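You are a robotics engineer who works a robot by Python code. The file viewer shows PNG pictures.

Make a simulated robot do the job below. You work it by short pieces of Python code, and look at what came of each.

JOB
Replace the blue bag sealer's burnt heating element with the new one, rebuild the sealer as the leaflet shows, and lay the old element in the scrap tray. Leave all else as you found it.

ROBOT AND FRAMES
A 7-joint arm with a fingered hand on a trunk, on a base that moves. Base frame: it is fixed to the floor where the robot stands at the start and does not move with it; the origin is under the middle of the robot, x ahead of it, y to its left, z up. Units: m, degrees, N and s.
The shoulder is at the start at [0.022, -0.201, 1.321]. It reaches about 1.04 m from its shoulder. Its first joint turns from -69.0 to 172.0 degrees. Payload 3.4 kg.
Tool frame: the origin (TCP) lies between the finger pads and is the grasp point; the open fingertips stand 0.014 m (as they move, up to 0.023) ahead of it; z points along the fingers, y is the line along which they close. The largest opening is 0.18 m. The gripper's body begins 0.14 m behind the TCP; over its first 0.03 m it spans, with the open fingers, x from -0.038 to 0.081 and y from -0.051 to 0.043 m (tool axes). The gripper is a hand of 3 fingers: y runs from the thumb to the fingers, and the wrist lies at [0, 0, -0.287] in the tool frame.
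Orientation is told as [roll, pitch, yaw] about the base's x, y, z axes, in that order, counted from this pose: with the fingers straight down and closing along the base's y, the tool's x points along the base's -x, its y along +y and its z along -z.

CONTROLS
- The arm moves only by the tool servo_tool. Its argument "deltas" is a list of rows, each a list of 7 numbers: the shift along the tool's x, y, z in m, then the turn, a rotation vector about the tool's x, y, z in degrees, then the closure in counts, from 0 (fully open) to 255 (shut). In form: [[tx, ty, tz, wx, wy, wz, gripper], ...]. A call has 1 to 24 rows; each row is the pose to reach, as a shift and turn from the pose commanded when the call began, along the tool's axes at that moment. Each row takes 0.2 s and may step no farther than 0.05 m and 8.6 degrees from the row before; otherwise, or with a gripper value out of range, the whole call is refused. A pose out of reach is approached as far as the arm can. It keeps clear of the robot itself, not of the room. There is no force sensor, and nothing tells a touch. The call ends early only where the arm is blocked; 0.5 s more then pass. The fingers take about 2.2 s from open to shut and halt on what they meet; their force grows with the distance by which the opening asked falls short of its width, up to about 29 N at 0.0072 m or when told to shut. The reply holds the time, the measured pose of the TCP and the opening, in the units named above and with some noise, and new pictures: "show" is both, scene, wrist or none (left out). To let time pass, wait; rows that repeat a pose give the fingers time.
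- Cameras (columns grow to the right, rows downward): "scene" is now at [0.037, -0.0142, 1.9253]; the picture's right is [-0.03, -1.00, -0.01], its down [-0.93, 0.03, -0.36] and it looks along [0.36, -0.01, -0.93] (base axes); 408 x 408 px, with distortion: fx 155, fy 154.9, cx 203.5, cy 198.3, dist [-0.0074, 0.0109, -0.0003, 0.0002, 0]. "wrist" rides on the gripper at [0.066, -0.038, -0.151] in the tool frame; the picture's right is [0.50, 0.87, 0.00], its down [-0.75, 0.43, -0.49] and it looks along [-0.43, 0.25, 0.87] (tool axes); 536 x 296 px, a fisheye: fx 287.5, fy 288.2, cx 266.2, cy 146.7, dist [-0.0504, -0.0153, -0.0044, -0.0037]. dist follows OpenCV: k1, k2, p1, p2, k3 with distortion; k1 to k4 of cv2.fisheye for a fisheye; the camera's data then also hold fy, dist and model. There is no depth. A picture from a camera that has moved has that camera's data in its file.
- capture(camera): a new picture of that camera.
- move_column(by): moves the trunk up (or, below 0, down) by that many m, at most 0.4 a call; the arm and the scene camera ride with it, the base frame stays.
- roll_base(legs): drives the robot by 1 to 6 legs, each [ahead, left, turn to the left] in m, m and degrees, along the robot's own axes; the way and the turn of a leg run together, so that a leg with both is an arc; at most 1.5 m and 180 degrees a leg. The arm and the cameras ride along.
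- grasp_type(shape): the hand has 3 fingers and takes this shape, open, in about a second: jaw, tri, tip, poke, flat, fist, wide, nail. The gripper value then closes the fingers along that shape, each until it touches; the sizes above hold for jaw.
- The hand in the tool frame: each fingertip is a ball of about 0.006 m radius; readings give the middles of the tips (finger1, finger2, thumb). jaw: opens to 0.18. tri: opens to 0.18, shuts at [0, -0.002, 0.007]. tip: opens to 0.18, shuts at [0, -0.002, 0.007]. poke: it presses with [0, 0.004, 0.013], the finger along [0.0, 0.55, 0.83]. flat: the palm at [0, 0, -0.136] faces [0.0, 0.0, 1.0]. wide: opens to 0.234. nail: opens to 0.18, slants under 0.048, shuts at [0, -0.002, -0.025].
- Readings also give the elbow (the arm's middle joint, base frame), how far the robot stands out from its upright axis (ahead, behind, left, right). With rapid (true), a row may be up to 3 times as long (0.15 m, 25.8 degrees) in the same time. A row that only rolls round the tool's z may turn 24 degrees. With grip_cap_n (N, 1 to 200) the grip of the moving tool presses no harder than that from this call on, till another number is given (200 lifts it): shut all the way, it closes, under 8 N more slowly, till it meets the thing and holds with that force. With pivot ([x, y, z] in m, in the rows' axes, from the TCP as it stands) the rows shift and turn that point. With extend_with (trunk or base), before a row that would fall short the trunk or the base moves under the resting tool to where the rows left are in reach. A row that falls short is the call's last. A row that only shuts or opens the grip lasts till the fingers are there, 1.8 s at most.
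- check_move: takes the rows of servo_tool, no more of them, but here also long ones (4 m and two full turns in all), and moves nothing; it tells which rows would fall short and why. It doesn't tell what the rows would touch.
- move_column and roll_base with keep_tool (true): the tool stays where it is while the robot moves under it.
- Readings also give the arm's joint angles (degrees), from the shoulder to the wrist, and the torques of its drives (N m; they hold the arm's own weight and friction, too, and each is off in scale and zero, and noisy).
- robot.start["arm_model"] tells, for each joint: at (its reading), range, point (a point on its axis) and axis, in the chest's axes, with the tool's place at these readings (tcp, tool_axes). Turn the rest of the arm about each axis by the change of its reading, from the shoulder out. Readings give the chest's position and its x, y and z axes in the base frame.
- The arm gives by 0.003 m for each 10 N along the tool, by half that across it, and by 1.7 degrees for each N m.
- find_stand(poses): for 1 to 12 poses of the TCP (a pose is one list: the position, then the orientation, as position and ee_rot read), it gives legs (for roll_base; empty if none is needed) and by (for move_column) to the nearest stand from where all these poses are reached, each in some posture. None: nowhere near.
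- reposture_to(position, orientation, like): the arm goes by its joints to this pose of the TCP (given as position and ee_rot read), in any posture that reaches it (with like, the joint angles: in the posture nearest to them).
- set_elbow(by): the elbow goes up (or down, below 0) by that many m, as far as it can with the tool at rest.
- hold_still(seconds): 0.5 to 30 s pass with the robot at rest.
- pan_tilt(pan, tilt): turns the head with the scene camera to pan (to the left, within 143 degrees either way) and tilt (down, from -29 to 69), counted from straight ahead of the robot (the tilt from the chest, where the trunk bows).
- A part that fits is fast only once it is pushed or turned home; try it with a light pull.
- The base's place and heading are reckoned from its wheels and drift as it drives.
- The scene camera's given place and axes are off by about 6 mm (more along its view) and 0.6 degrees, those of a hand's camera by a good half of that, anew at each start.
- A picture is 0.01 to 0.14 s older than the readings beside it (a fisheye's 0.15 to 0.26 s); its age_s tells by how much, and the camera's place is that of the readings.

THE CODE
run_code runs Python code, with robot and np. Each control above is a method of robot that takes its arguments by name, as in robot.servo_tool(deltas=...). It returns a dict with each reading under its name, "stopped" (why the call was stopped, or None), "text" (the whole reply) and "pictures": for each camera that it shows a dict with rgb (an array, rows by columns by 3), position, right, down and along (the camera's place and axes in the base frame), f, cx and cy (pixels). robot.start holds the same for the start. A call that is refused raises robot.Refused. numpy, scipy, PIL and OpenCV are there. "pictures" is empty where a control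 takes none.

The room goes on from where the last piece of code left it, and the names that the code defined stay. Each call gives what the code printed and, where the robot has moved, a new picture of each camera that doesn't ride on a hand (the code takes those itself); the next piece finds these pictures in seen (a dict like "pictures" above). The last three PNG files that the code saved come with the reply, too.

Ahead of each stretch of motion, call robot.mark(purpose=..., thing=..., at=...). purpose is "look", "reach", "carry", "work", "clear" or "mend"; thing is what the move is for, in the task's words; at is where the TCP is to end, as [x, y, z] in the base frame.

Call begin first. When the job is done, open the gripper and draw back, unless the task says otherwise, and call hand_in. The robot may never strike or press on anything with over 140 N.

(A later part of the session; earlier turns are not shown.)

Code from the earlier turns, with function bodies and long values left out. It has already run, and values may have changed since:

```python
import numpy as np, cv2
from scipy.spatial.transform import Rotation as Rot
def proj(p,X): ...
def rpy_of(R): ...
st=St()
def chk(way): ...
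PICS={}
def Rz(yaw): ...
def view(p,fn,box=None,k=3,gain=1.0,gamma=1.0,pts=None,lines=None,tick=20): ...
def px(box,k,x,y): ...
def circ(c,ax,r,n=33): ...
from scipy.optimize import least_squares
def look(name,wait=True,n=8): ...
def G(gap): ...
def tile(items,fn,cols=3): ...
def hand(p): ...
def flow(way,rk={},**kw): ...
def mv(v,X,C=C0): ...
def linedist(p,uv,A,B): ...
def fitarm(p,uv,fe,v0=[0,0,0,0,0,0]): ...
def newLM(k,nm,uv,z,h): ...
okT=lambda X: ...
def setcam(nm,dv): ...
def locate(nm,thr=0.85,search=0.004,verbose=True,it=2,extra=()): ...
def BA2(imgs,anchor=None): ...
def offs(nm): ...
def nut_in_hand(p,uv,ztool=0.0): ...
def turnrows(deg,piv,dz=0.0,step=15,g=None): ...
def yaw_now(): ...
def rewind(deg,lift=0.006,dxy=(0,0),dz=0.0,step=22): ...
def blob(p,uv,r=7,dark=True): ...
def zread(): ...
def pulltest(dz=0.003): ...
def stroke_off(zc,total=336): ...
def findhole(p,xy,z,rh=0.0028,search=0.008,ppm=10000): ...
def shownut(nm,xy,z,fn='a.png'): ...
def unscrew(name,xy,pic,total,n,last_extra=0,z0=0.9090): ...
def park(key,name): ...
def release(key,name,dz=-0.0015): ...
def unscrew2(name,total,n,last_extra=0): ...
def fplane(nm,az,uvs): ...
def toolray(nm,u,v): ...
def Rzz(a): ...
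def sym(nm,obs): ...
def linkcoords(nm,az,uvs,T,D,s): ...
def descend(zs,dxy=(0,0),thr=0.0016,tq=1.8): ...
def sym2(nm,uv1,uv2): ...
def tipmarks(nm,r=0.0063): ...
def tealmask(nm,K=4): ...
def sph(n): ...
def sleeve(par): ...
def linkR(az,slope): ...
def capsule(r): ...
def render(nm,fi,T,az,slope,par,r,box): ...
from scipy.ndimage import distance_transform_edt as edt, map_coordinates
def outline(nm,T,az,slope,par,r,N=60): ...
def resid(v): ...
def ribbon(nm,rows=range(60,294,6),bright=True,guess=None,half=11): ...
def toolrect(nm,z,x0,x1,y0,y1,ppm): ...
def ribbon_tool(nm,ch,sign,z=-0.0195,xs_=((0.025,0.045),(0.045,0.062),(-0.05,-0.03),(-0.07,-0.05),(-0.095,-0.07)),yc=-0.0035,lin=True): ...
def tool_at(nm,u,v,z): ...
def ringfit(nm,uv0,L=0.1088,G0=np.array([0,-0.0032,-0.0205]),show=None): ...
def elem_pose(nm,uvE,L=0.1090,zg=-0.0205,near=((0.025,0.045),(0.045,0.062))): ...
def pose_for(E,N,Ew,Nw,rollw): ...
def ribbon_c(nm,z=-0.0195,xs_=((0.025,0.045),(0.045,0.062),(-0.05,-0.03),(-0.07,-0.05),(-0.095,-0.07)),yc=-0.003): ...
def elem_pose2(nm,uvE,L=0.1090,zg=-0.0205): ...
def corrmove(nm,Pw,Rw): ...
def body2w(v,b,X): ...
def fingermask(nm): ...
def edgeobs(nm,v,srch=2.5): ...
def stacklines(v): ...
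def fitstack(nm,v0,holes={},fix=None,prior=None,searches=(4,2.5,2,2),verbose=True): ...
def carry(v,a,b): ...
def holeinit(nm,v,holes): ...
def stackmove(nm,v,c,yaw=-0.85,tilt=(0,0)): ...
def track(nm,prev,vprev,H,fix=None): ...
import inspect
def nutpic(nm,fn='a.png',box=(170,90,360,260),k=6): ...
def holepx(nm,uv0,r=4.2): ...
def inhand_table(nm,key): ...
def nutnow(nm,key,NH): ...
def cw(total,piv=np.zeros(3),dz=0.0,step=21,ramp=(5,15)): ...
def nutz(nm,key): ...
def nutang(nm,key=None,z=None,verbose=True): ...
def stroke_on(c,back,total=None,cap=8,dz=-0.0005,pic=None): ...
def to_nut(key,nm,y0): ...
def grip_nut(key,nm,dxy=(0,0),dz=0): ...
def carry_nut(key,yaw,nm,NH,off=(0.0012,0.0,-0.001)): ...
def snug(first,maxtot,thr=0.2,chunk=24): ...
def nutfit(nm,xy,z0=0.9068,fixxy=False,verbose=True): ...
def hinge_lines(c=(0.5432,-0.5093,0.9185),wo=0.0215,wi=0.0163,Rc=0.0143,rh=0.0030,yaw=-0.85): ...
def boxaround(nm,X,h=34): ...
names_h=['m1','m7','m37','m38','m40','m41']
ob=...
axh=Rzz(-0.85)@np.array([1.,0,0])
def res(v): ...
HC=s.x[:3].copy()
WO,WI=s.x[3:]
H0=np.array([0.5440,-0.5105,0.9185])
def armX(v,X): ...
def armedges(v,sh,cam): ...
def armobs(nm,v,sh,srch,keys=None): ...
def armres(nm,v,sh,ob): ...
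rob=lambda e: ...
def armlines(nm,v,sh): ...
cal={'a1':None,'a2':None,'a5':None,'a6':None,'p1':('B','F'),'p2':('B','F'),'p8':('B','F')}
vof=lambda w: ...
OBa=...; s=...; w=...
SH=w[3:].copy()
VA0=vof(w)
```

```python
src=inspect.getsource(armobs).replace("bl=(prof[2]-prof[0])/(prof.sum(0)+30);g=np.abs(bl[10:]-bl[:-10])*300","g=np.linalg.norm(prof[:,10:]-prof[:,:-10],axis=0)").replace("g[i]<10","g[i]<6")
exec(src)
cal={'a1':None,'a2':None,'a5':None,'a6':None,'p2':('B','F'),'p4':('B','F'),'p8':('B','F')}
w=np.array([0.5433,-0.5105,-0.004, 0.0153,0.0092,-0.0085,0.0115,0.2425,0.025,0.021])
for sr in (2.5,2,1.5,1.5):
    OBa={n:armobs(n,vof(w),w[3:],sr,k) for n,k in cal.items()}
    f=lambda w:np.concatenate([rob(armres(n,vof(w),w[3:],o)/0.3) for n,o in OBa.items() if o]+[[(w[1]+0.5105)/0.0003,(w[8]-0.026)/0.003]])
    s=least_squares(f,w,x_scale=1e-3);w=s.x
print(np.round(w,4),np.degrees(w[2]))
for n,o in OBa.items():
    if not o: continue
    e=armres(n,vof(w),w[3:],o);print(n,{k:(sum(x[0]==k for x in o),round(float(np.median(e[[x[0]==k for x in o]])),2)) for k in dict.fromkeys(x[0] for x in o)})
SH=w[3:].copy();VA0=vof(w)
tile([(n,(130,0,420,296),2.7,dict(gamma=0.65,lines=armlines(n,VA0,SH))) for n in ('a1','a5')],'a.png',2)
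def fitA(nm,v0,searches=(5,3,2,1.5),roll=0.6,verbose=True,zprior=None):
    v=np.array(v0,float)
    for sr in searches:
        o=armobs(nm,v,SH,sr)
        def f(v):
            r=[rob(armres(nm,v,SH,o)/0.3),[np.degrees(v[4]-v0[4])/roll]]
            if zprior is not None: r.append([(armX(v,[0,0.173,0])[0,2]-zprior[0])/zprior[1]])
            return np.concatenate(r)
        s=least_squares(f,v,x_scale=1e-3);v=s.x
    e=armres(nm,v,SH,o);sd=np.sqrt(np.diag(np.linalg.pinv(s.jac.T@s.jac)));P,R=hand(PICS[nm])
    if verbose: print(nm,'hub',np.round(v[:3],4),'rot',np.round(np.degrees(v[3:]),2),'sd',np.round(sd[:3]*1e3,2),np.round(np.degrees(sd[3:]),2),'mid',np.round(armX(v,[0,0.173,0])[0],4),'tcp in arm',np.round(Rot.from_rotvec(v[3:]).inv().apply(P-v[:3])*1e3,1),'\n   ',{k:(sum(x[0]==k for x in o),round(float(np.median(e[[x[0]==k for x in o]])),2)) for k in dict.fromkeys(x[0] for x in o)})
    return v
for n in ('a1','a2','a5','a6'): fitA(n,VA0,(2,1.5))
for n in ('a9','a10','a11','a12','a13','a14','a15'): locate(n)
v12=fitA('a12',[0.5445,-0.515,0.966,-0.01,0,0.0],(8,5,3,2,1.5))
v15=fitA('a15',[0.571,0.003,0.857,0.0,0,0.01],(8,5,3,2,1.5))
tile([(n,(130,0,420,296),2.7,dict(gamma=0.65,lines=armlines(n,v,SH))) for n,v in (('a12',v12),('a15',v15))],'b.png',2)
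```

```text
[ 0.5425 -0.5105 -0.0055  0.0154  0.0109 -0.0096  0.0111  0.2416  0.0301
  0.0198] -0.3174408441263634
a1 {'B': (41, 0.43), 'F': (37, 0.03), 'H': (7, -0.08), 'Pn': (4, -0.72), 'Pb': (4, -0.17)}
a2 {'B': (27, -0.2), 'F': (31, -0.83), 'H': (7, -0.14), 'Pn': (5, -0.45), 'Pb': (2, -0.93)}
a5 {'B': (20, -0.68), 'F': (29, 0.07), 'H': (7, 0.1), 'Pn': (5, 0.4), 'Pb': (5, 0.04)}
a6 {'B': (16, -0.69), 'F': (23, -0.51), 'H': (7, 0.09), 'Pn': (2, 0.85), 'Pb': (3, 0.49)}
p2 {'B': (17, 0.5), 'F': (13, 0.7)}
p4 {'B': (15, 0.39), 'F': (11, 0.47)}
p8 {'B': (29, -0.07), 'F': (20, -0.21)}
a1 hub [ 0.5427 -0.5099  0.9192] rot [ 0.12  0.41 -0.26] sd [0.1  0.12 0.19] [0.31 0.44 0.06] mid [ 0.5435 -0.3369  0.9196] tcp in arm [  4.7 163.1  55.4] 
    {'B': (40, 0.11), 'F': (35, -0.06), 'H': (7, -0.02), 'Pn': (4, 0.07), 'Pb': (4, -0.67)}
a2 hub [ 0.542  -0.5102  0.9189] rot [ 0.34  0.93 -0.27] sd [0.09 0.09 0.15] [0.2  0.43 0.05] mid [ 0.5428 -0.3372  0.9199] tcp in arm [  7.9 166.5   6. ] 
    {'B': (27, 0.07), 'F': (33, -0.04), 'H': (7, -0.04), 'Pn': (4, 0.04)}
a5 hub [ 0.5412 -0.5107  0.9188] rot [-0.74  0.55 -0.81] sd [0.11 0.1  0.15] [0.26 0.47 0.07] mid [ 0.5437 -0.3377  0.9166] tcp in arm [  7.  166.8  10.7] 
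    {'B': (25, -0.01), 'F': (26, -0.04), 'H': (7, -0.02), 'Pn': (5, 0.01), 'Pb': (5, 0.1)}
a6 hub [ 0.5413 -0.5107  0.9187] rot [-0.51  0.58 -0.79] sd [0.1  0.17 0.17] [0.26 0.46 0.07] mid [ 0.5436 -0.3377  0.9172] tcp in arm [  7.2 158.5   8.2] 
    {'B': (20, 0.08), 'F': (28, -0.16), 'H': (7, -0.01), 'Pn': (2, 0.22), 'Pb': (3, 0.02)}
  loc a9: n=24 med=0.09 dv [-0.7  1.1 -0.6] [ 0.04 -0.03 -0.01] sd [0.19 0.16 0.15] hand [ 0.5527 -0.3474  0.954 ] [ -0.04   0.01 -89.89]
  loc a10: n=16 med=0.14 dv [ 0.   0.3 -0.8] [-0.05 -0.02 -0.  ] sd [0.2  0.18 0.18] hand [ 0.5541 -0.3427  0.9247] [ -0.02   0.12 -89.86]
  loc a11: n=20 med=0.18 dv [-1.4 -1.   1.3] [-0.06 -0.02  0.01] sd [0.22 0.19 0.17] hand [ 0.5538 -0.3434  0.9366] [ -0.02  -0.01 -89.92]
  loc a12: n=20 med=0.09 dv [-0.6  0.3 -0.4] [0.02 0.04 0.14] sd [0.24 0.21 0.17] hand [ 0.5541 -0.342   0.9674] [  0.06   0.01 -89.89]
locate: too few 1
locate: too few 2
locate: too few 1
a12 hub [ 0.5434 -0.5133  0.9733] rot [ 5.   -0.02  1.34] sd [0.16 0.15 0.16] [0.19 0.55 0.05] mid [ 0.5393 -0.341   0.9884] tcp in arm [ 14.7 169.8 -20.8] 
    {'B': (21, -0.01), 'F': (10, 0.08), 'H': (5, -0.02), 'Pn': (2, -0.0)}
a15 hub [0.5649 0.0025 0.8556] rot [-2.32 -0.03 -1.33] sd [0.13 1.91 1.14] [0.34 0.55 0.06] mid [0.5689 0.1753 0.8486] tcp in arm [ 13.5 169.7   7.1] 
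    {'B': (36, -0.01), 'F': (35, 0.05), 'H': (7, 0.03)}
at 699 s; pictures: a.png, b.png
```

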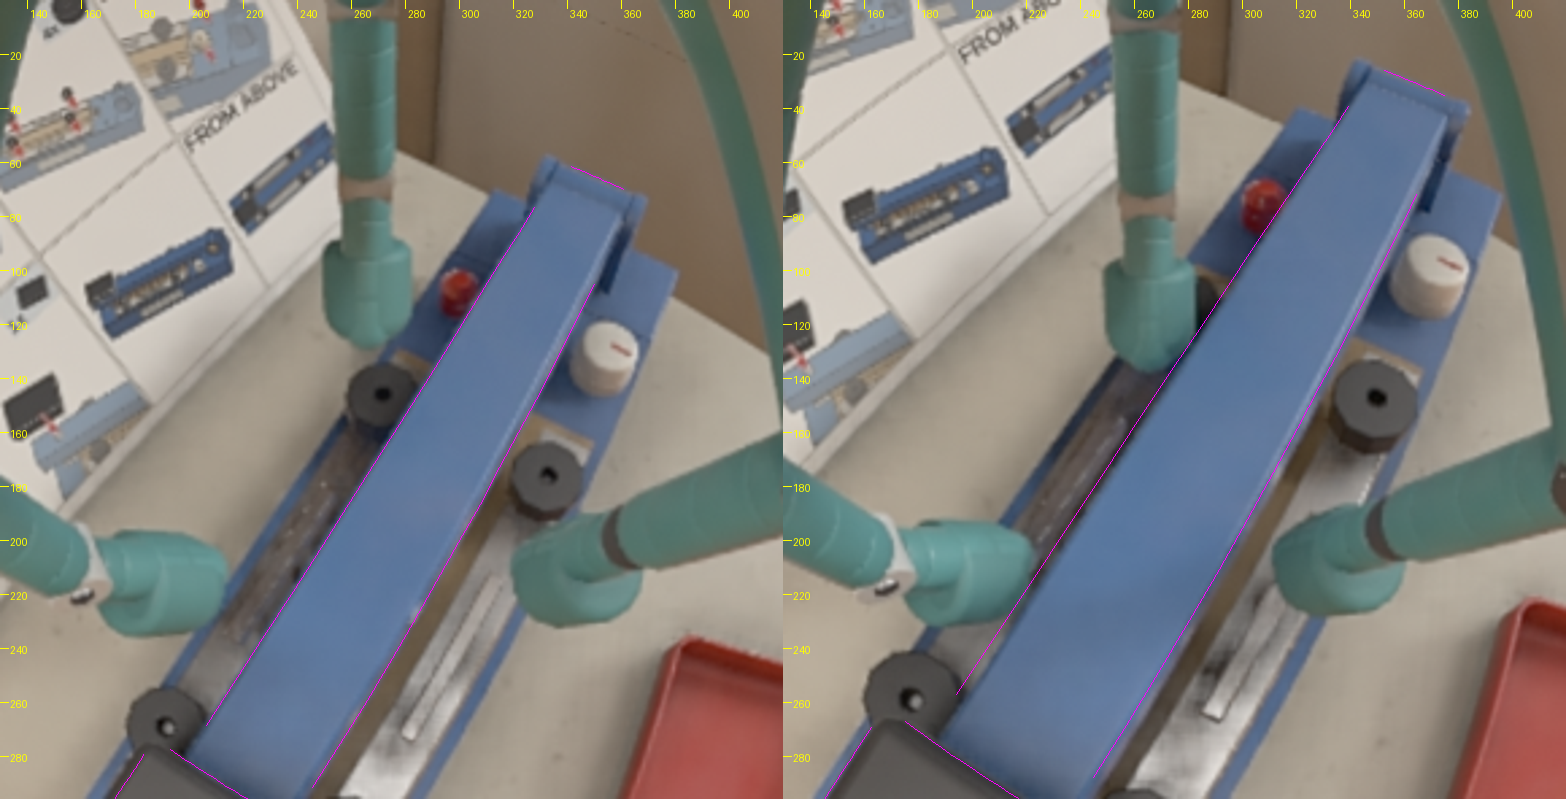

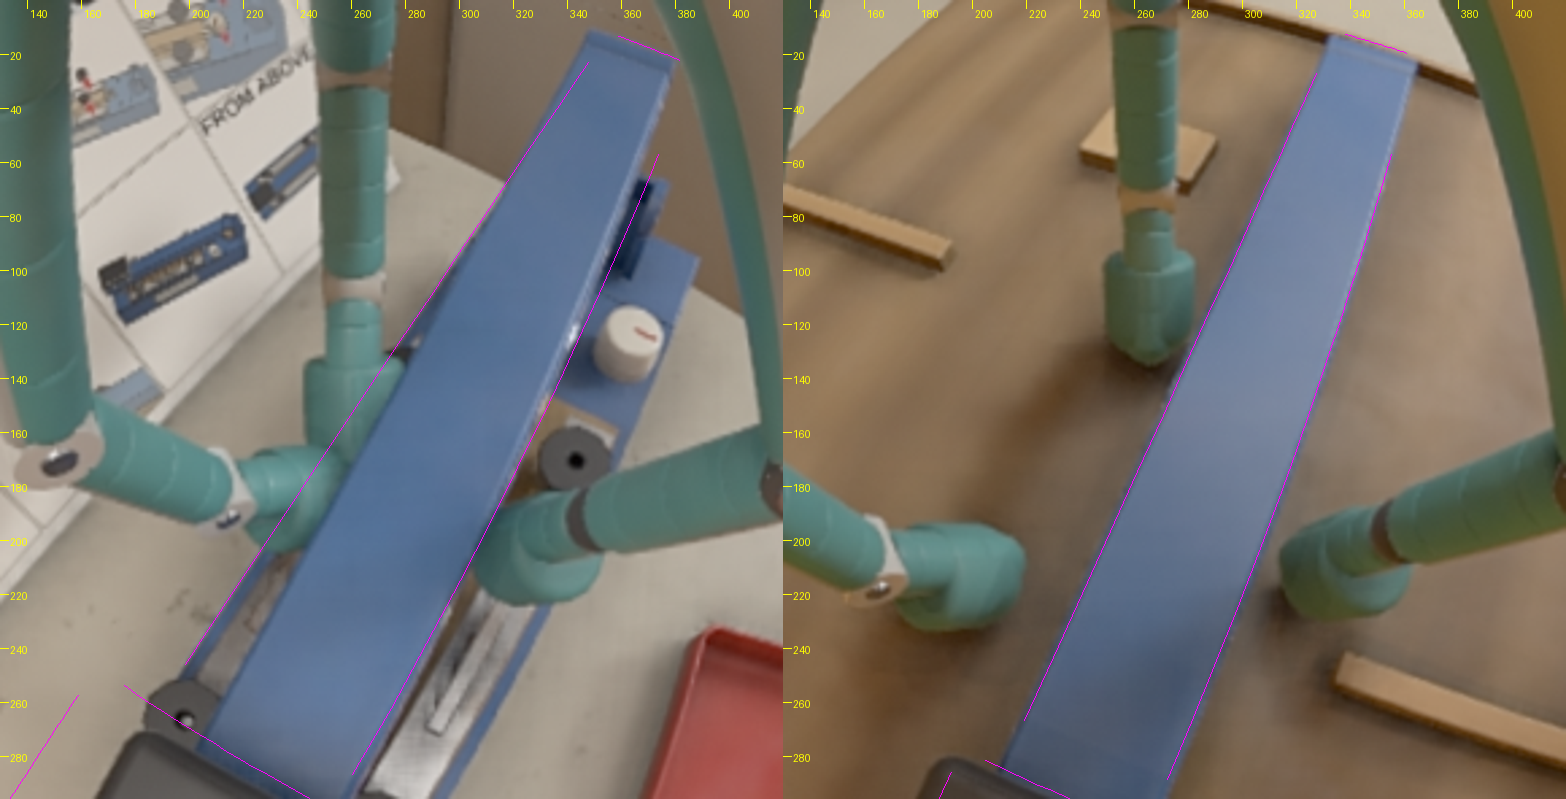

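```python
src=src.replace("if name=='Pb': g=np.linalg.norm(prof[:,10:]-prof[:,:-10],axis=0)",
"""if name in('B','F'):
                sgn=np.sign((proj(p,armX(v,[[0,(p0+(p1-p0)*f)[1],sh[1]]]))[0]-q)@n_);dB=(prof[2,10:]-prof[2,:-10])*sgn;dC=((prof[2]-prof[0])[10:]-(prof[2]-prof[0])[:-10])*sgn
                g=g*(dC>1.5)""")
exec(src)
VA0=np.array([0.5433,-0.5105,0.9188,0,0,np.radians(-0.25)])
SH=np.array([0.0153,0.0092,-0.0085,0.0115,0.2425,0.025,0.021])
for sr in (3,2,1.5):
    OBa={n:armobs(n,VA0,SH,sr,('H','Pn','Pb')) for n in ('a1','a2')}
    s=least_squares(lambda w:np.concatenate([rob(armres(n,VA0,np.r_[SH[:3],w],o)/0.3) for n,o in OBa.items() if o]+[[(w[2]-0.026)/0.002]]),SH[3:],x_scale=1e-3);SH[3:]=s.x
print(SH)
for n in ('a1','a2','a5','a6','p2','p4','p8'):
    o=armobs(n,VA0,SH,2.5);e=armres(n,VA0,SH,o);print(n,{k:(sum(x[0]==k for x in o),np.round(np.percentile(e[[x[0]==k for x in o]],[25,50,75]),2).tolist()) for k in dict.fromkeys(x[0] for x in o)})
tile([(n,b,7,dict(gamma=0.65,lines=armlines(n,VA0,SH))) for n,b in (('a2',(150,216,260,296)),('a2',(300,10,410,90)),('a1',(160,216,270,296)),('a1',(290,45,400,125)))],'a.png',2)
```

```text
[ 0.0153  0.0092 -0.0085  0.011   0.2423  0.0258  0.0205]
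a1 {'B': (41, [0.04, 0.23, 0.38]), 'F': (40, [-1.03, -0.91, -0.8]), 'H': (7, [0.02, 0.03, 0.07]), 'Pn': (4, [-0.25, -0.2, 0.07]), 'Pb': (3, [-0.2, -0.18, -0.15])}
a2 {'B': (28, [-0.56, -0.36, -0.23]), 'F': (34, [-1.98, -1.78, 1.02]), 'H': (7, [-0.14, -0.02, 0.03]), 'Pn': (5, [0.14, 0.14, 0.26]), 'Pb': (5, [-0.74, -0.65, -0.64])}
a5 {'B': (27, [-1.79, -1.33, -0.9]), 'F': (28, [-1.75, -0.98, -0.34]), 'H': (7, [0.21, 0.25, 0.29]), 'Pn': (5, [1.01, 1.07, 1.3]), 'Pb': (5, [0.69, 0.73, 0.73])}
a6 {'B': (22, [-1.64, -1.06, -0.95]), 'F': (28, [-1.8, -0.74, -0.0]), 'H': (7, [0.14, 0.22, 0.25]), 'Pn': (1, [1.12, 1.12, 1.12]), 'Pb': (3, [1.16, 1.19, 1.2])}
p2 {'B': (17, [0.66, 0.93, 1.2]), 'F': (9, [-0.95, -0.76, -0.73]), 'H': (7, [0.03, 1.05, 1.18])}
p4 {'B': (13, [0.75, 0.88, 1.02]), 'F': (10, [-1.4, -1.33, -1.1]), 'H': (7, [-0.92, -0.65, -0.55])}
p8 {'B': (29, [0.68, 0.84, 0.96]), 'F': (17, [-1.94, -1.8, -1.69]), 'H': (6, [-0.76, -0.68, -0.62])}
at 699 s; pictures: a.png
```

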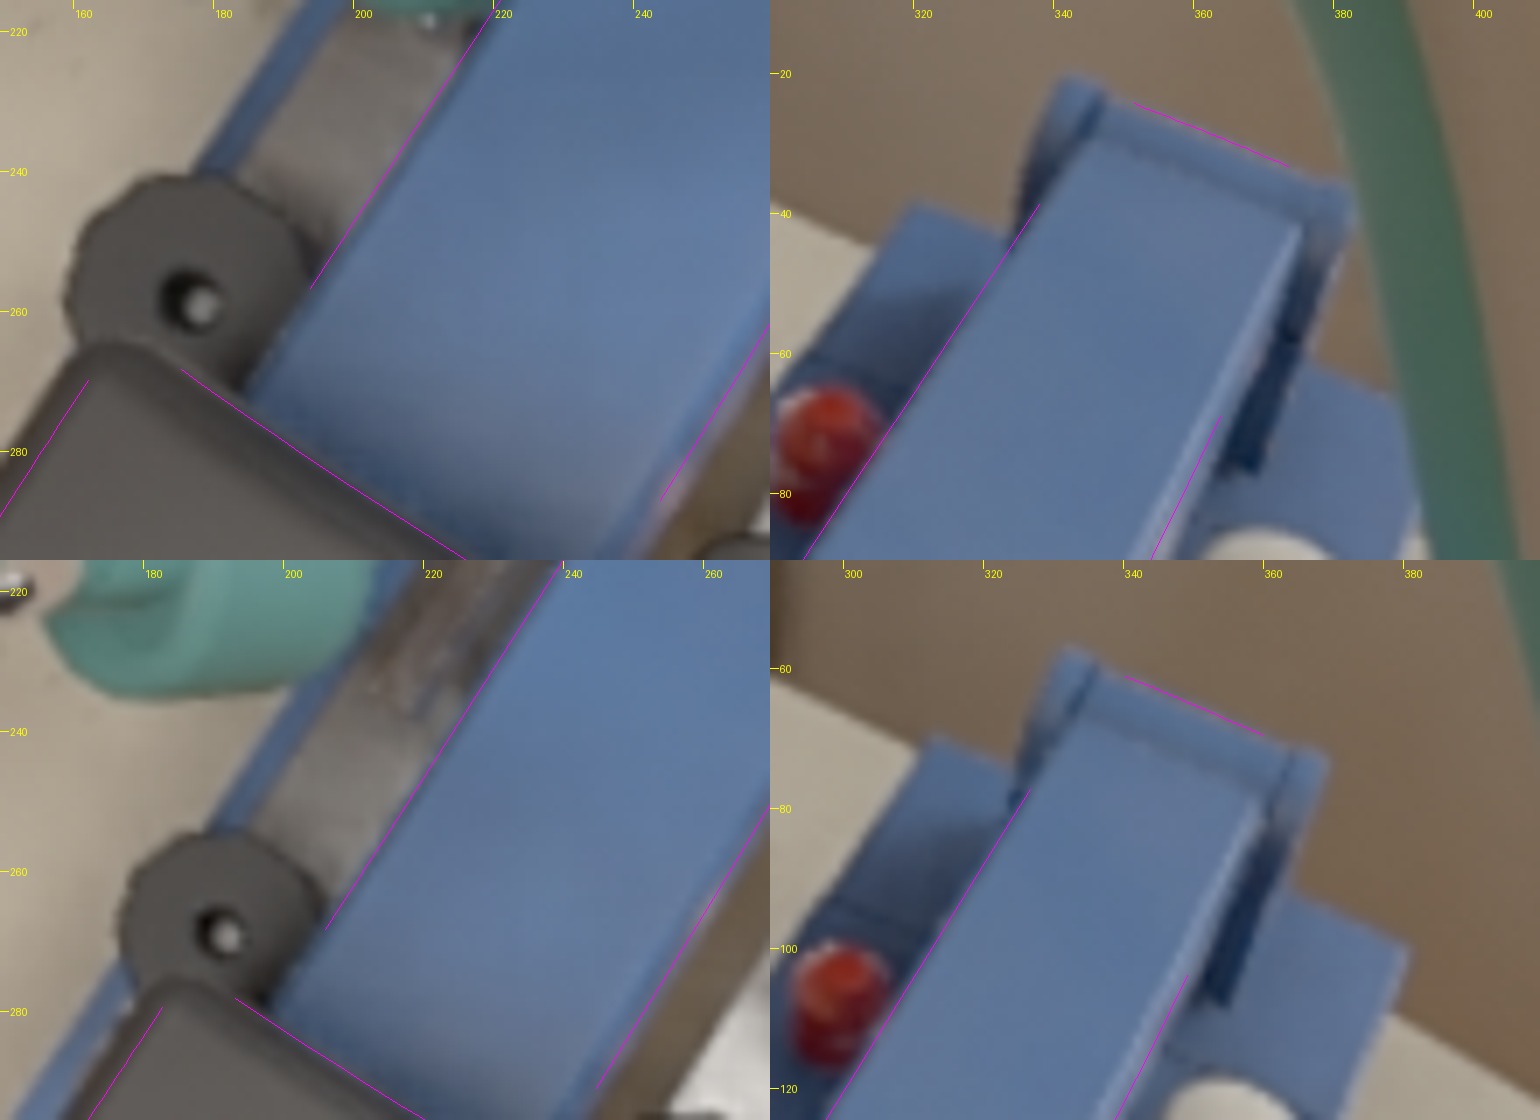

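```python
def armedges(v,sh,cam):
    wb,zt,zb,Rh,yp,zp,wp=sh;c=Rot.from_rotvec(v[3:6]).as_matrix().T@(cam-v[:3]);wf=wb+0.0009
    zf=zb if c[0]<-wf else zt-0.002
    E={'B':((wb,0.012,zt),(wb,0.232,zt)),'F':((-wf,0.012,zf),(-wf,0.232,zf))}
    D=np.hypot(c[1],c[2]);a=np.arctan2(c[2],c[1])+np.arccos(Rh/D)
    E['H']=((-0.011,Rh*np.cos(a),Rh*np.sin(a)),(0.012,Rh*np.cos(a),Rh*np.sin(a)))
    E['Pn']=((-0.011,yp,zp),(0.017,yp,zp))
    return {k:np.array(e) for k,e in E.items()}
for n in ('a1','a2','a5','a6'): fitA(n,VA0,(2.5,2,1.5))
v12=fitA('a12',[0.5445,-0.515,0.966,-0.02,0,-0.015],(4,3,2,1.5))
v13=fitA('a13',[0.570,-0.012,0.900,-0.02,0,0.015],(6,4,3,2,1.5))
v15=fitA('a15',[0.566,0.003,0.859,0.0,0,-0.01],(6,4,3,2,1.5))
tile([(n,(130,0,420,296),1.85,dict(gamma=0.65,lines=armlines(n,v,SH))) for n,v in (('a12',v12),('a13',v13),('a15',v15))],'b.png',3)
```

```text
a1 hub [ 0.5433 -0.5103  0.919 ] rot [ 0.11  0.12 -0.27] sd [0.09 0.12 0.18] [0.28 0.46 0.05] mid [ 0.5442 -0.3373  0.9194] tcp in arm [  4.3 163.5  55.6] 
    {'B': (43, 0.01), 'F': (40, 0.01), 'H': (7, -0.02), 'Pn': (5, -0.02)}
a2 hub [ 0.5428 -0.5105  0.9188] rot [ 0.33  0.67 -0.23] sd [0.08 0.09 0.15] [0.18 0.44 0.04] mid [ 0.5435 -0.3375  0.9198] tcp in arm [  7.2 166.8   6.1] 
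    {'B': (30, 0.02), 'F': (37, -0.06), 'H': (7, -0.04), 'Pn': (4, 0.04)}
a5 hub [ 0.5428 -0.511   0.9188] rot [-1.89  0.58 -0.48] sd [0.09 0.09 0.15] [0.22 0.45 0.06] mid [ 0.5442 -0.3381  0.9131] tcp in arm [  6.4 166.8  14.1] 
    {'B': (37, 0.07), 'F': (30, -0.13), 'H': (7, -0.04), 'Pn': (6, 0.05)}
a6 hub [ 0.5425 -0.51    0.9194] rot [-2.99  0.95 -0.89] sd [0.09 0.21 0.19] [0.24 0.44 0.07] mid [ 0.5451 -0.3373  0.9104] tcp in arm [  5.6 157.3  14.3] 
    {'B': (30, 0.05), 'F': (32, -0.24), 'H': (7, -0.04), 'Pn': (2, 0.18)}
a12 hub [ 0.5467 -0.5138  0.9652] rot [ 5.37 -0.28  1.49] sd [0.14 0.19 0.17] [0.26 0.52 0.09] mid [ 0.5421 -0.3416  0.9814] tcp in arm [ 11.8 171.  -13.9] 
    {'B': (24, 0.0), 'F': (18, 0.24), 'H': (7, 0.02), 'Pn': (4, -0.05)}
a13 hub [ 0.5692 -0.0028  0.9142] rot [-5.05  0.34  1.39] sd [0.18 1.5  0.86] [0.28 0.55 0.06] mid [0.565  0.1695 0.899 ] tcp in arm [ 13.4 162.3   0.7] 
    {'B': (32, 0.01), 'F': (32, -0.0), 'H': (7, 0.05)}
a15 hub [ 0.5658 -0.0022  0.8528] rot [-1.88 -0.04 -1.24] sd [0.13 1.33 0.79] [0.18 0.56 0.01] mid [0.5696 0.1706 0.8472] tcp in arm [ 12.7 174.3   8.7] 
    {'B': (40, -0.01), 'F': (37, 0.02), 'H': (7, 0.06)}
at 699 s; pictures: b.png
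```

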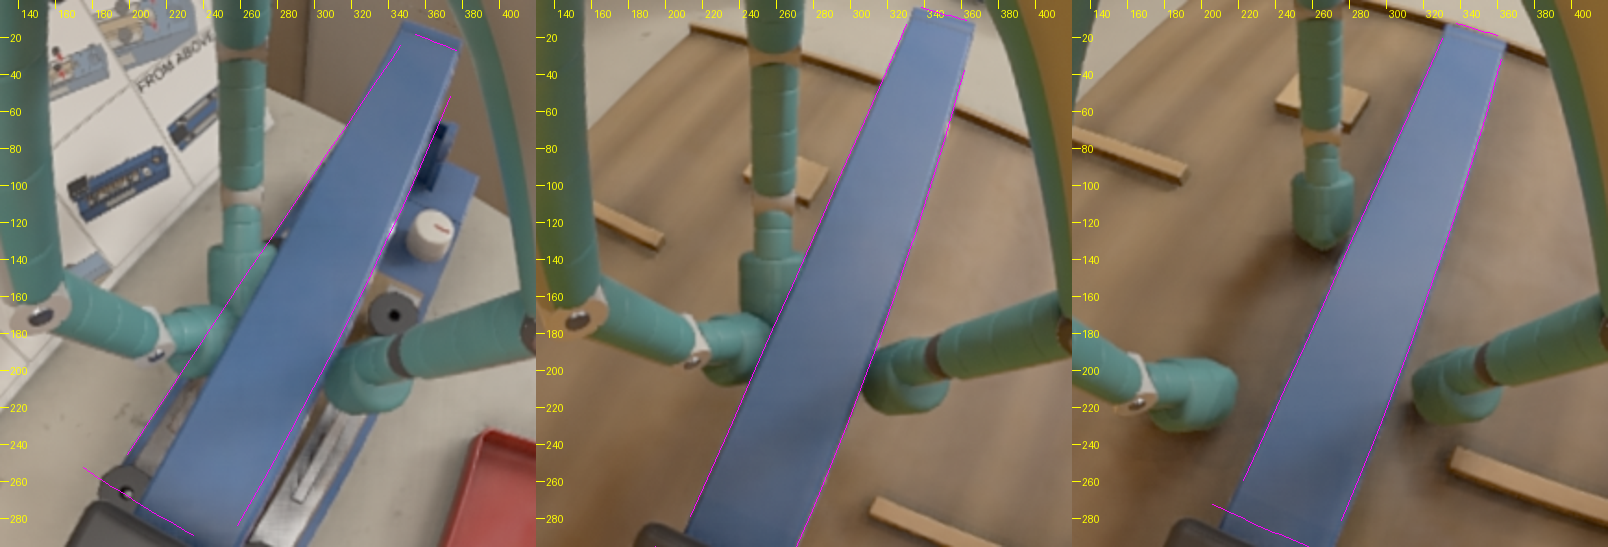

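```python
c_=[]
for n,p_ in PICS.items():
    if p_.get('model')!='fisheye' or n[0] not in 'cesmn': continue
    X=np.array([[0.566,0.0,0.855],[0.569,0.25,0.87]]);uv=proj(p_,X);dd=X-p_['position']
    if ((uv[:,0]>10)&(uv[:,0]<526)&(uv[:,1]>5)&(uv[:,1]<290)&(dd@p_['along']>0)).all(): c_.append((np.linalg.norm(dd.mean(0)),n,np.round(uv).tolist(),np.round(p_['position'],3)))
for x in sorted(c_)[:25]: print(x)
tile([(n,None,1.5,dict(gamma=0.75,tick=40)) for n in [x[1] for x in sorted(c_)[:12:3]]+['leaf1','p1']],'a.png',2)
```

```text
(np.float64(0.3185692633804666), 'c21', [[152.0, 85.0], [44.0, 27.0]], array([ 0.487, -0.148,  1.006]))
(np.float64(0.32044858277606897), 'c20', [[157.0, 92.0], [47.0, 31.0]], array([ 0.486, -0.145,  1.014]))
(np.float64(0.32056834422960756), 's3', [[149.0, 85.0], [45.0, 26.0]], array([ 0.49 , -0.151,  1.006]))
(np.float64(0.32481682956061503), 's4', [[151.0, 89.0], [47.0, 28.0]], array([ 0.489, -0.153,  1.012]))
(np.float64(0.32757285410349185), 's2', [[161.0, 100.0], [50.0, 37.0]], array([ 0.486, -0.148,  1.025]))
(np.float64(0.4772026507463422), 'm19', [[465.0, 97.0], [523.0, 64.0]], array([ 0.645, -0.298,  1.07 ]))
(np.float64(0.4825416145092283), 'm18', [[461.0, 103.0], [521.0, 68.0]], array([ 0.645, -0.298,  1.082]))
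(np.float64(0.4894782312132258), 'm210', [[421.0, 56.0], [470.0, 11.0]], array([ 0.633, -0.315,  1.068]))
(np.float64(0.4899314861383044), 'm212', [[422.0, 55.0], [470.0, 10.0]], array([ 0.633, -0.315,  1.067]))
(np.float64(0.4908502989414166), 'm211', [[421.0, 55.0], [469.0, 10.0]], array([ 0.633, -0.316,  1.068]))
(np.float64(0.5990736291124027), 'n26', [[501.0, 81.0], [525.0, 47.0]], array([ 0.577, -0.436,  1.072]))
(np.float64(0.601646025430984), 'n27', [[498.0, 83.0], [523.0, 48.0]], array([ 0.578, -0.436,  1.08 ]))
(np.float64(0.6067107635377545), 'm6', [[479.0, 54.0], [499.0, 18.0]], array([ 0.572, -0.445,  1.069]))
(np.float64(0.6088315373044616), 'm5', [[478.0, 56.0], [499.0, 19.0]], array([ 0.57 , -0.446,  1.074]))
(np.float64(0.6108181074657012), 'm4', [[477.0, 56.0], [498.0, 19.0]], array([ 0.571, -0.447,  1.076]))
(np.float64(0.6112520532980981), 'm3', [[476.0, 61.0], [498.0, 23.0]], array([ 0.57 , -0.445,  1.084]))
at 699 s; pictures: a.png
```

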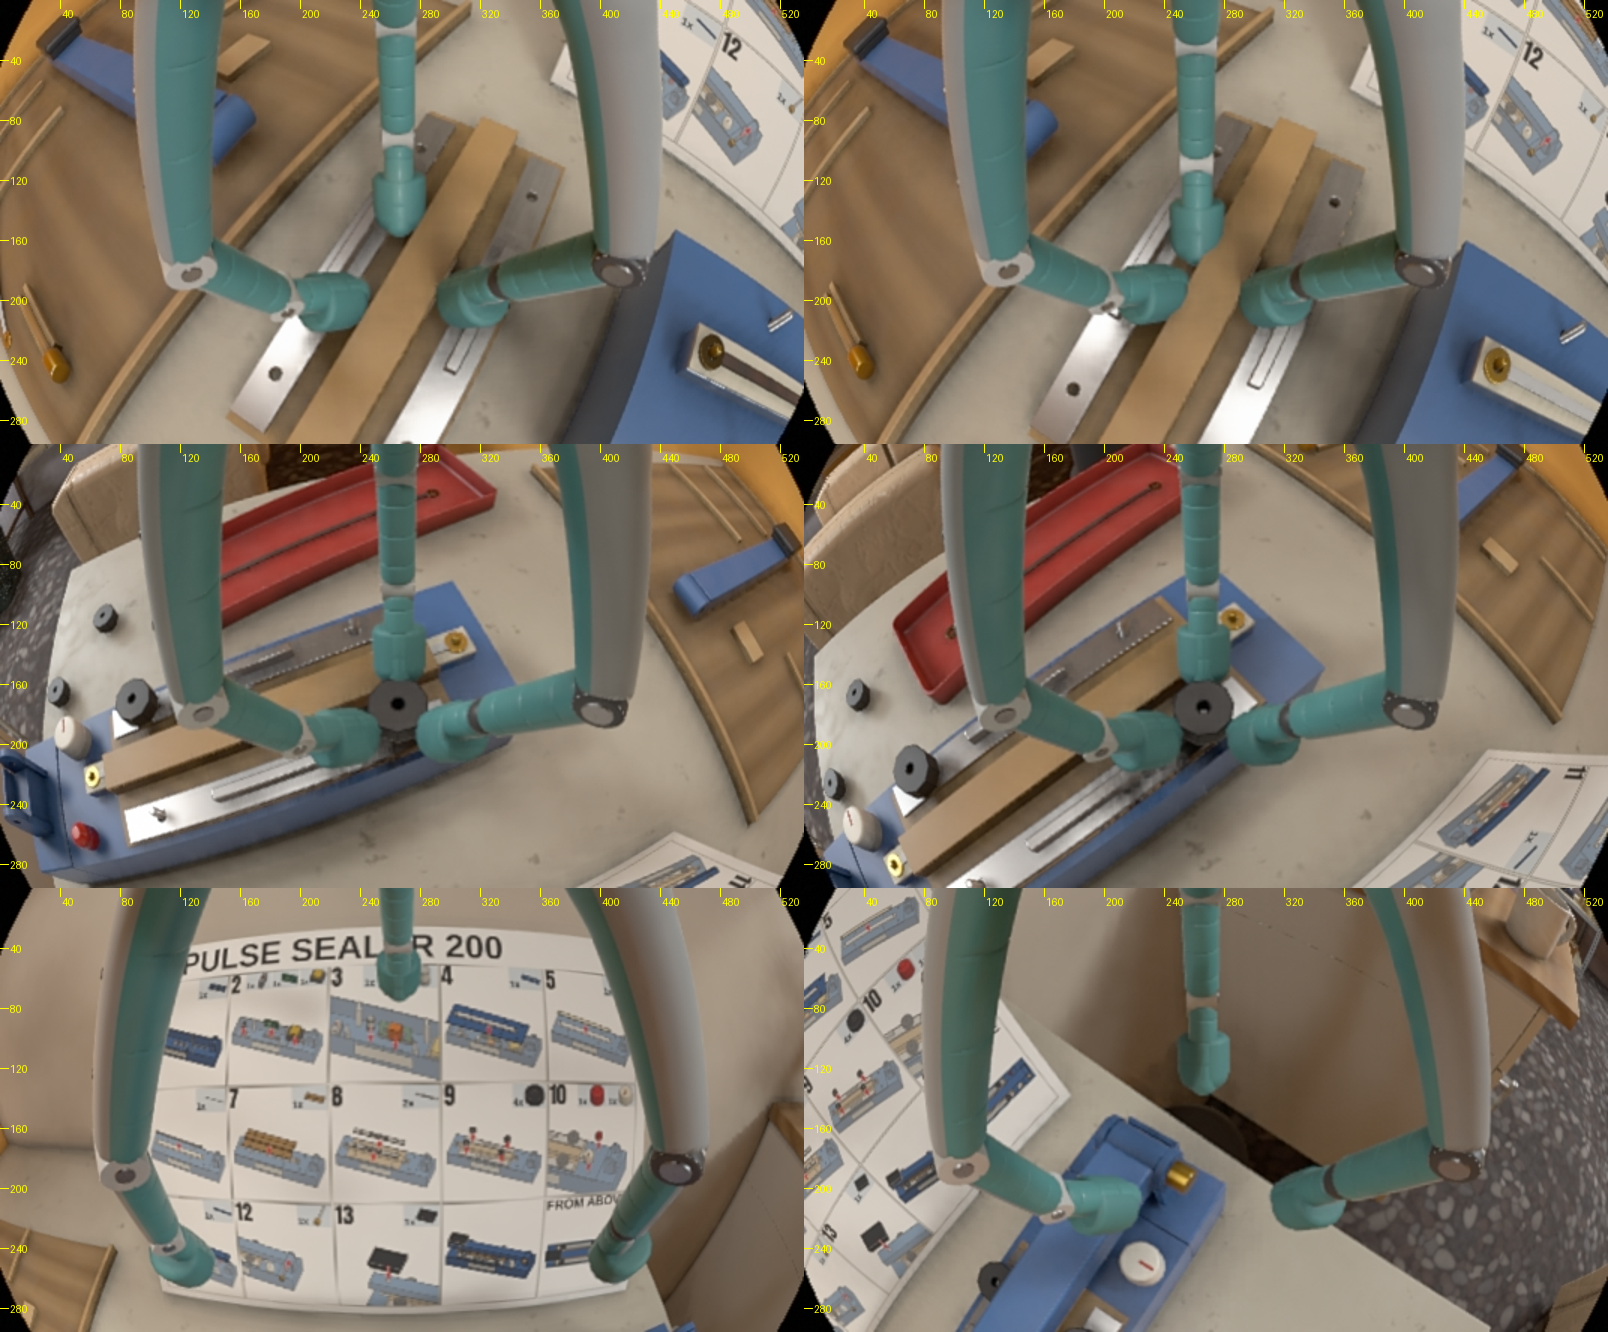

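```python
def armwire(v):
    wb,zt,zb,Rh,yp,zp,wp=SH;L=[]
    for x in(-0.0158,0.0158):
        L.append(circ([x,0,0],[1,0,0],Rh))
        for z in(zt,zb): L.append(np.linspace([x,0.006,z],[x,0.304,z],15))
    L.append(np.array([[-.0225,yp,zp],[.0225,yp,zp],[.0225,0.304,zp],[-.0225,0.304,zp],[-.0225,yp,zp]]));L.append(np.array([[-.0225,yp,zt],[.0225,yp,zt]]))
    return [armX(v,l) for l in L]
vb=np.array([0.5660,0.0035,0.853,np.radians(0.0),0,np.radians(-1.2)])
for n in('s2','s3','c21'): locate(n)
tile([('s2',(10,10,190,140),4.3,dict(gamma=0.65,lines=armwire(vb))),('m18',(400,20,536,140),4.6,dict(gamma=0.65,lines=armwire(vb))),('a15',(290,0,400,80),7,dict(gamma=0.65,lines=armwire(vb))),('a15',(170,216,280,296),7,dict(gamma=0.65,lines=armwire(vb)))],'a.png',2)
tile([('s2',(10,10,190,140),4.3,dict(gamma=0.65)),('m18',(400,20,536,140),4.6,dict(gamma=0.65))],'b.png',2)
```

```text
loc s2: n=4 med=0.27 dv [-1.9  0.9 -0.5] [ 0.06  0.05 -0.07] sd [0.38 0.33 0.46] hand [ 0.5475 -0.1096  0.8669] [ 0.17  0.22 -0.18]
  loc s3: n=3 med=0.14 dv [0.  1.  0.7] [-0.01 -0.02  0.02] sd [0.73 0.46 0.59] hand [ 0.5522 -0.1131  0.8473] [-0.18 -0.3   0.66]
  loc c21: n=5 med=1.04 dv [-2.4 -0.5  2.9] [0.09 0.   0.08] sd [0.25 0.22 0.32] hand [ 0.5463 -0.1111  0.8505] [ 0.02  0.02 -0.08]
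at 699 s; pictures: a.png, b.png
```

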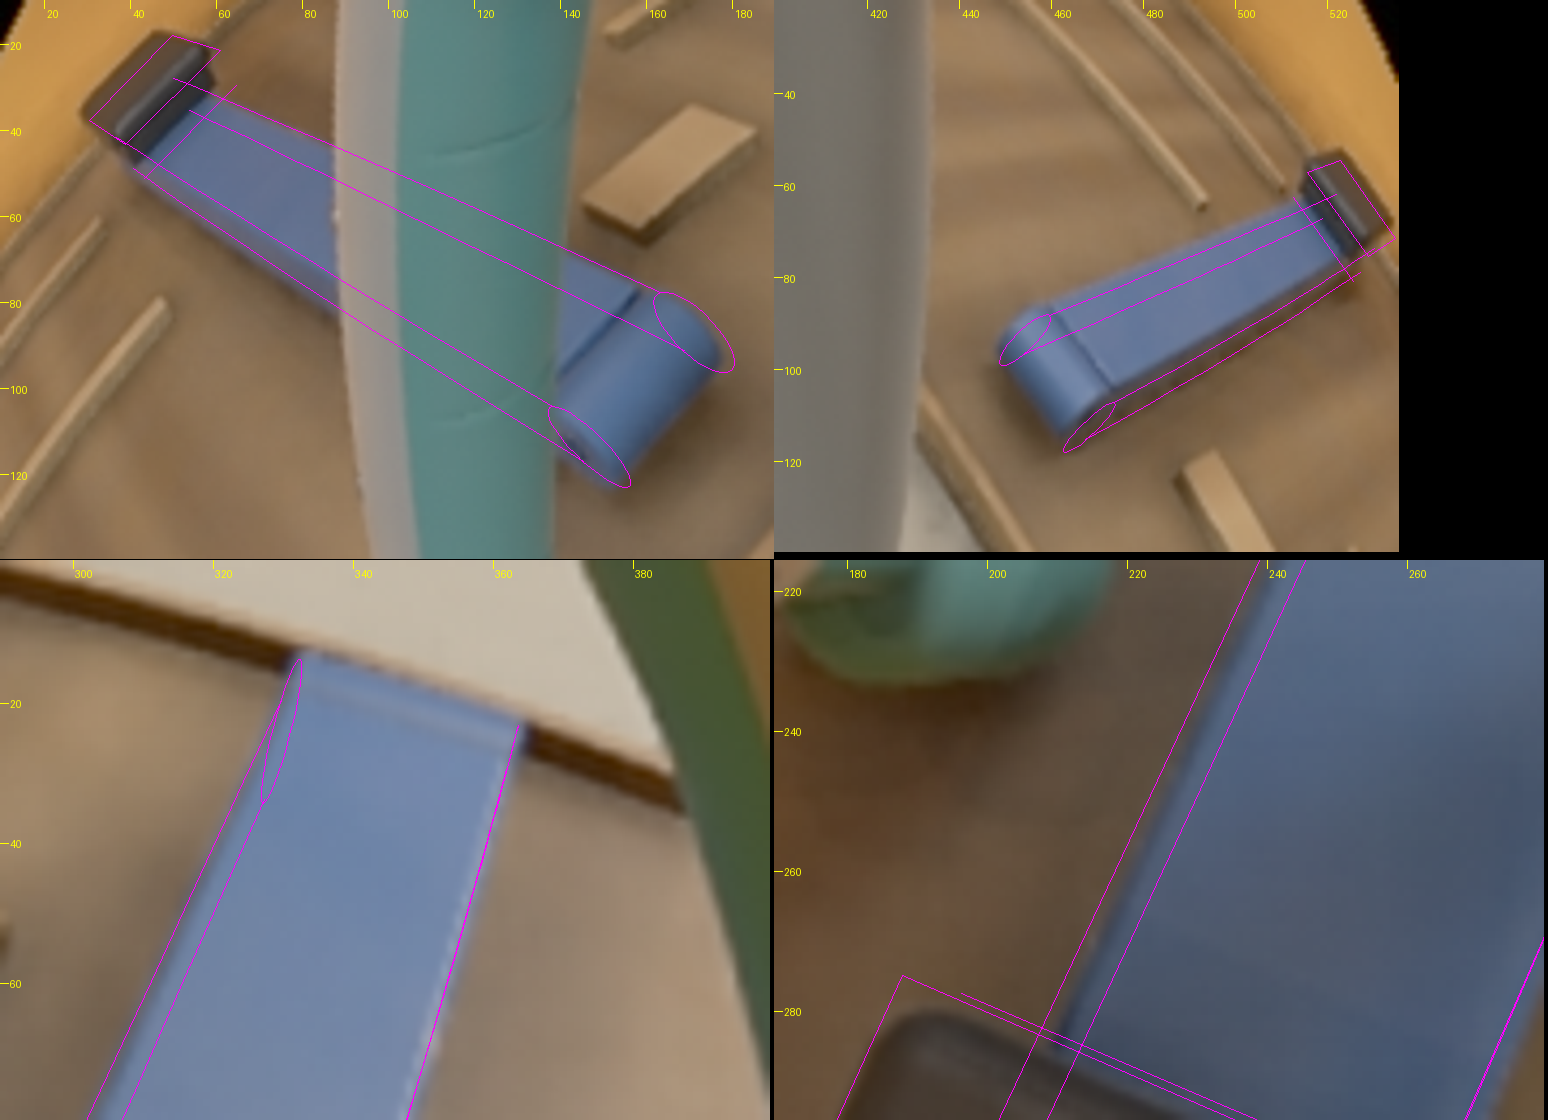

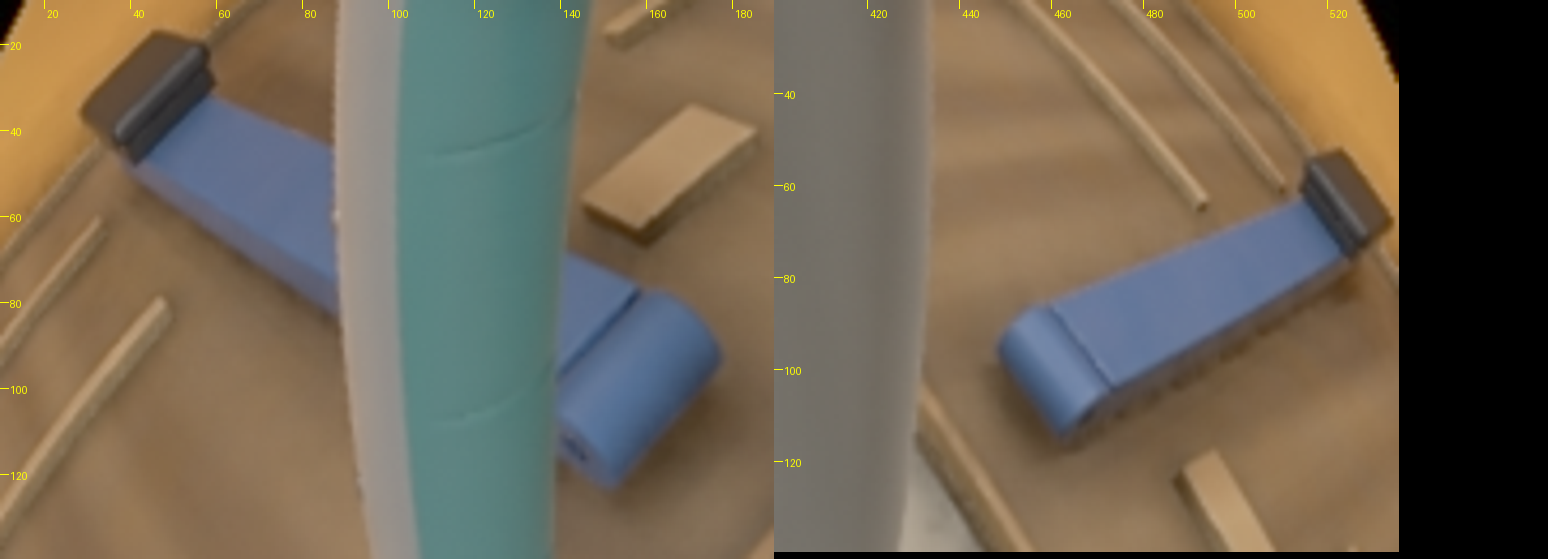

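```python
def old2new(v): return np.r_[mv(v,[VA0[:3]])[0],(Rot.from_rotvec(v[3:])*Rot.from_rotvec(VA0[3:])).as_rotvec()]
v=fitarm(PICS['a12'],[px((320,0),9,240,138),px((320,0),9,515,245),px((155,230),9,245,998-630),px((155,230),9,425,1065-630)],[px((155,230),9,1200,700-630),px((155,230),9,940,1190-630)],[0,0,.04,0,0,0]);v0=old2new(v);print(v0[:3],np.degrees(v0[3:]),armX(v0,[0,.173,0]))
v12=fitA('a12',v0,(3,2,1.5),zprior=(hand(PICS['a12'])[0][2]-0.002,0.001))
v=fitarm(PICS['a13'],[px((305,0),9,250,78),px((305,0),9,545,165),px((165,230),9,245,1103-630),px((165,230),9,403,1158-630)],[px((165,230),9,1165,700-630),px((165,230),9,955,1200-630)],[0.02,0.5,-.02,0,0,0]);v0=old2new(v);print(v0[:3],np.degrees(v0[3:]),armX(v0,[0,.173,0]))
v13=fitA('a13',v0,(3,2,1.5),zprior=(hand(PICS['a13'])[0][2]-0.002,0.001))
vb=np.array([0.5650,0.0065,0.855,0,0,np.radians(-1.2)])
v14=fitA('a14',vb,(3,2,1.5),zprior=(0.8545,0.001));v15=fitA('a15',vb,(3,2,1.5),zprior=(0.8545,0.001))
tile([(n,(130,0,420,296),1.85,dict(gamma=0.65,lines=armlines(n,v,SH))) for n,v in (('a12',v12),('a13',v13),('a15',v15))],'b.png',3)
chk([(st.p+[0,0,0.06],None,None),([0.578,0.10,0.96],Rz(-91),100),([0.578,0.178,0.857],Rz(-91),100)])
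```

```text
arm shift [-0.0026 -0.0037  0.0491] rot [-2.1459  0.4728  2.9363] res [-0.2  0.   0.3 -0.1  0.8 -0.7 -0.7  1.  -0.4  0.   0.2]
[ 0.5489 -0.5138  0.9738] [-2.1469  0.4681  2.6864] [[ 0.5408 -0.3411  0.9674]]
a12 hub [ 0.5498 -0.5133  0.9734] rot [-3.1   0.7   3.09] sd [0.08 0.08 0.15] [0.19 0.38 0.05] mid [ 0.5404 -0.3408  0.9641] tcp in arm [ 13.5 170.9   3.4] 
    {'B': (30, 0.12), 'F': (38, -0.03), 'H': (7, -0.03), 'Pn': (4, -0.01)}
arm shift [ 0.0213  0.5001 -0.016 ] rot [-2.9998 -0.135   1.6218] res [ 0.4 -0.3 -0.3  0.3 -0.3 -0.1  0.4  0.1 -0.2  0.1 -0. ]
[ 0.5691 -0.0101  0.9111] [-2.9995 -0.1415  1.3718] [[0.565  0.1626 0.9021]]
a13 hub [ 0.5693 -0.0032  0.9139] rot [-4.94  0.39  1.41] sd [0.18 1.46 0.84] [0.28 0.48 0.05] mid [0.565  0.1691 0.899 ] tcp in arm [ 13.4 162.7   0.7] 
    {'B': (30, 0.02), 'F': (30, -0.03), 'H': (7, 0.05)}
a14 hub [ 0.5668 -0.0068  0.8505] rot [ 0.64 -0.21 -0.69] sd [0.11 1.21 0.72] [0.31 0.58 0.03] mid [0.5689 0.1662 0.8524] tcp in arm [ 13.6 179.4   5. ] 
    {'B': (29, -0.02), 'F': (40, 0.03), 'H': (7, -0.02)}
a15 hub [ 0.5661 -0.0049  0.8513] rot [-0.18  0.05 -0.91] sd [0.11 1.16 0.68] [0.25 0.56 0.04] mid [0.5689 0.1681 0.8507] tcp in arm [ 13.4 177.    5.1] 
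    {'B': (40, -0.04), 'F': (38, 0.13), 'H': (7, 0.03)}
every row is in reach
fingertips at the last pose, as now bent (base frame): [[0.59, 0.194, 0.85], [0.59, 0.165, 0.851], [0.558, 0.179, 0.85]]
at 699 s; pictures: scene, b.png
```

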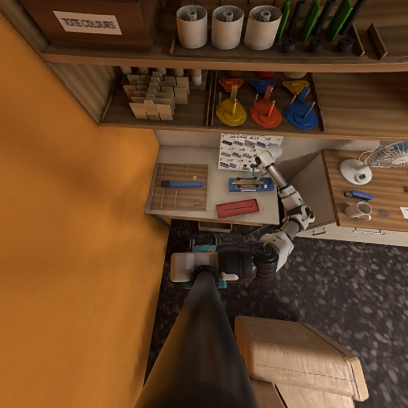

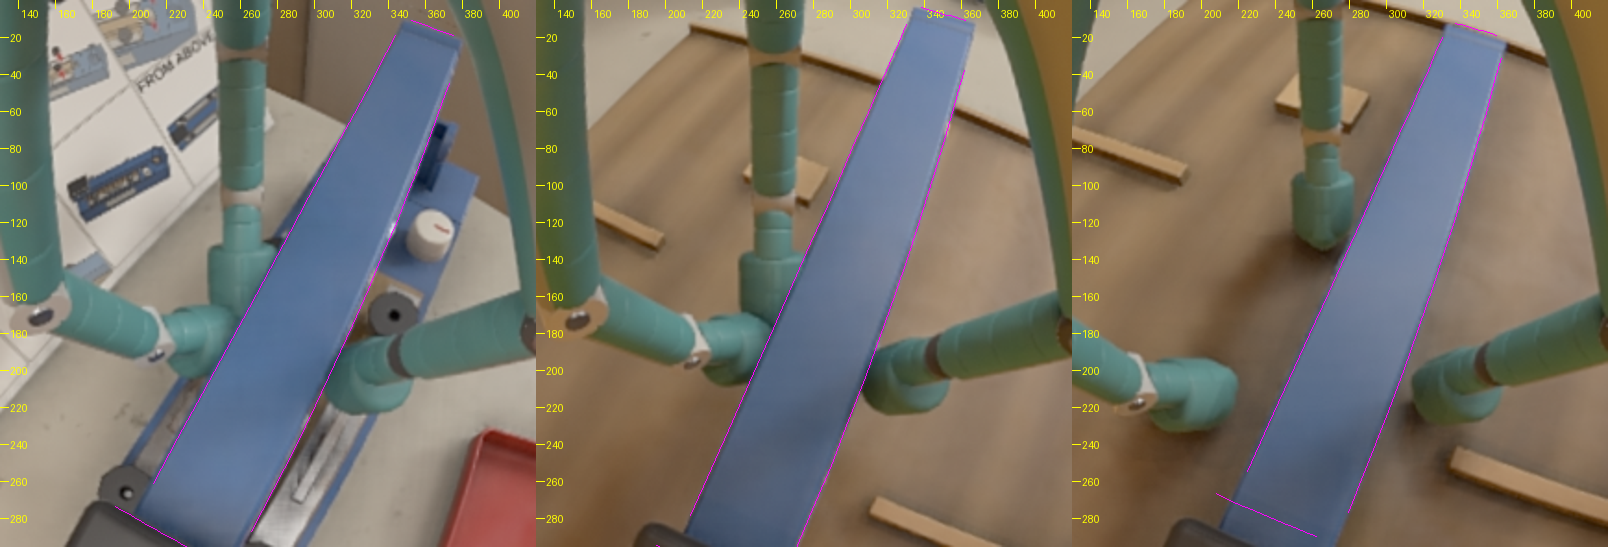

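```python
robot.mark(purpose='reach',thing='sealer arm',at=[0.578,0.178,0.857])
r=flow([(st.p+[0,0,0.025],None),([0.577,-0.36,0.965],Rz(-112)),([0.578,0.165,0.945],Rz(-92)),([0.579,0.1785,0.895],Rz(-91)),([0.579,0.1785,0.8575],Rz(-91))],v=0.045,vend=0.004,acc=0.011,g=G(0.064),gspan=(0.0,0.5),blend=0.035)
look('r1');locate('r1')
vr1=fitA('r1',[0.5655,0.005,0.855,0,0,np.radians(-1.0)],(5,3,2,1.5),zprior=(0.8545,0.001))
view('r1','a.png',k=3,gamma=0.7,lines=armlines('r1',vr1,SH))
```

```text
t 703.2 pos [0.5783, 0.1803, 0.8587] rot [0.0, -0.3, -91.1] gap 0.064 stopped None | err mm [-0.7  1.8  1.2] elbow [0.3647, -0.1196, 1.1672] q [65.4, -7.5, -81.7, 64.5, 62.4, -89.4, 71.3]
r1 tcp(cam) [0.5789 0.178  0.8589] [  0.01  -0.22 -91.09] cmd [0.579  0.1785 0.8575] read [0.5783, 0.1801, 0.8587] gap 0.064 tips [[0.0331, 0.0193, 0.0075], [-0.0337, 0.0195, 0.007], [-0.0002, -0.0387, 0.0072]]
  loc r1: n=5 med=0.21 dv [-0.9  0.1  0. ] [ 0.01  0.01 -0.03] sd [0.68 0.95 0.75] hand [0.578  0.1781 0.8589] [ -0.    -0.21 -91.12]
r1 hub [ 0.5669 -0.0192  0.8443] rot [ 2.82 -0.43 -0.16] sd [0.22 1.81 1.09] [0.36 0.49 0.09] mid [0.5674 0.1536 0.8528] tcp in arm [ 10.6 197.8   4.8] 
    {'B': (42, 0.0), 'F': (30, 0.53), 'H': (7, 0.04)}
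at 704 s; pictures: scene, a.png
```

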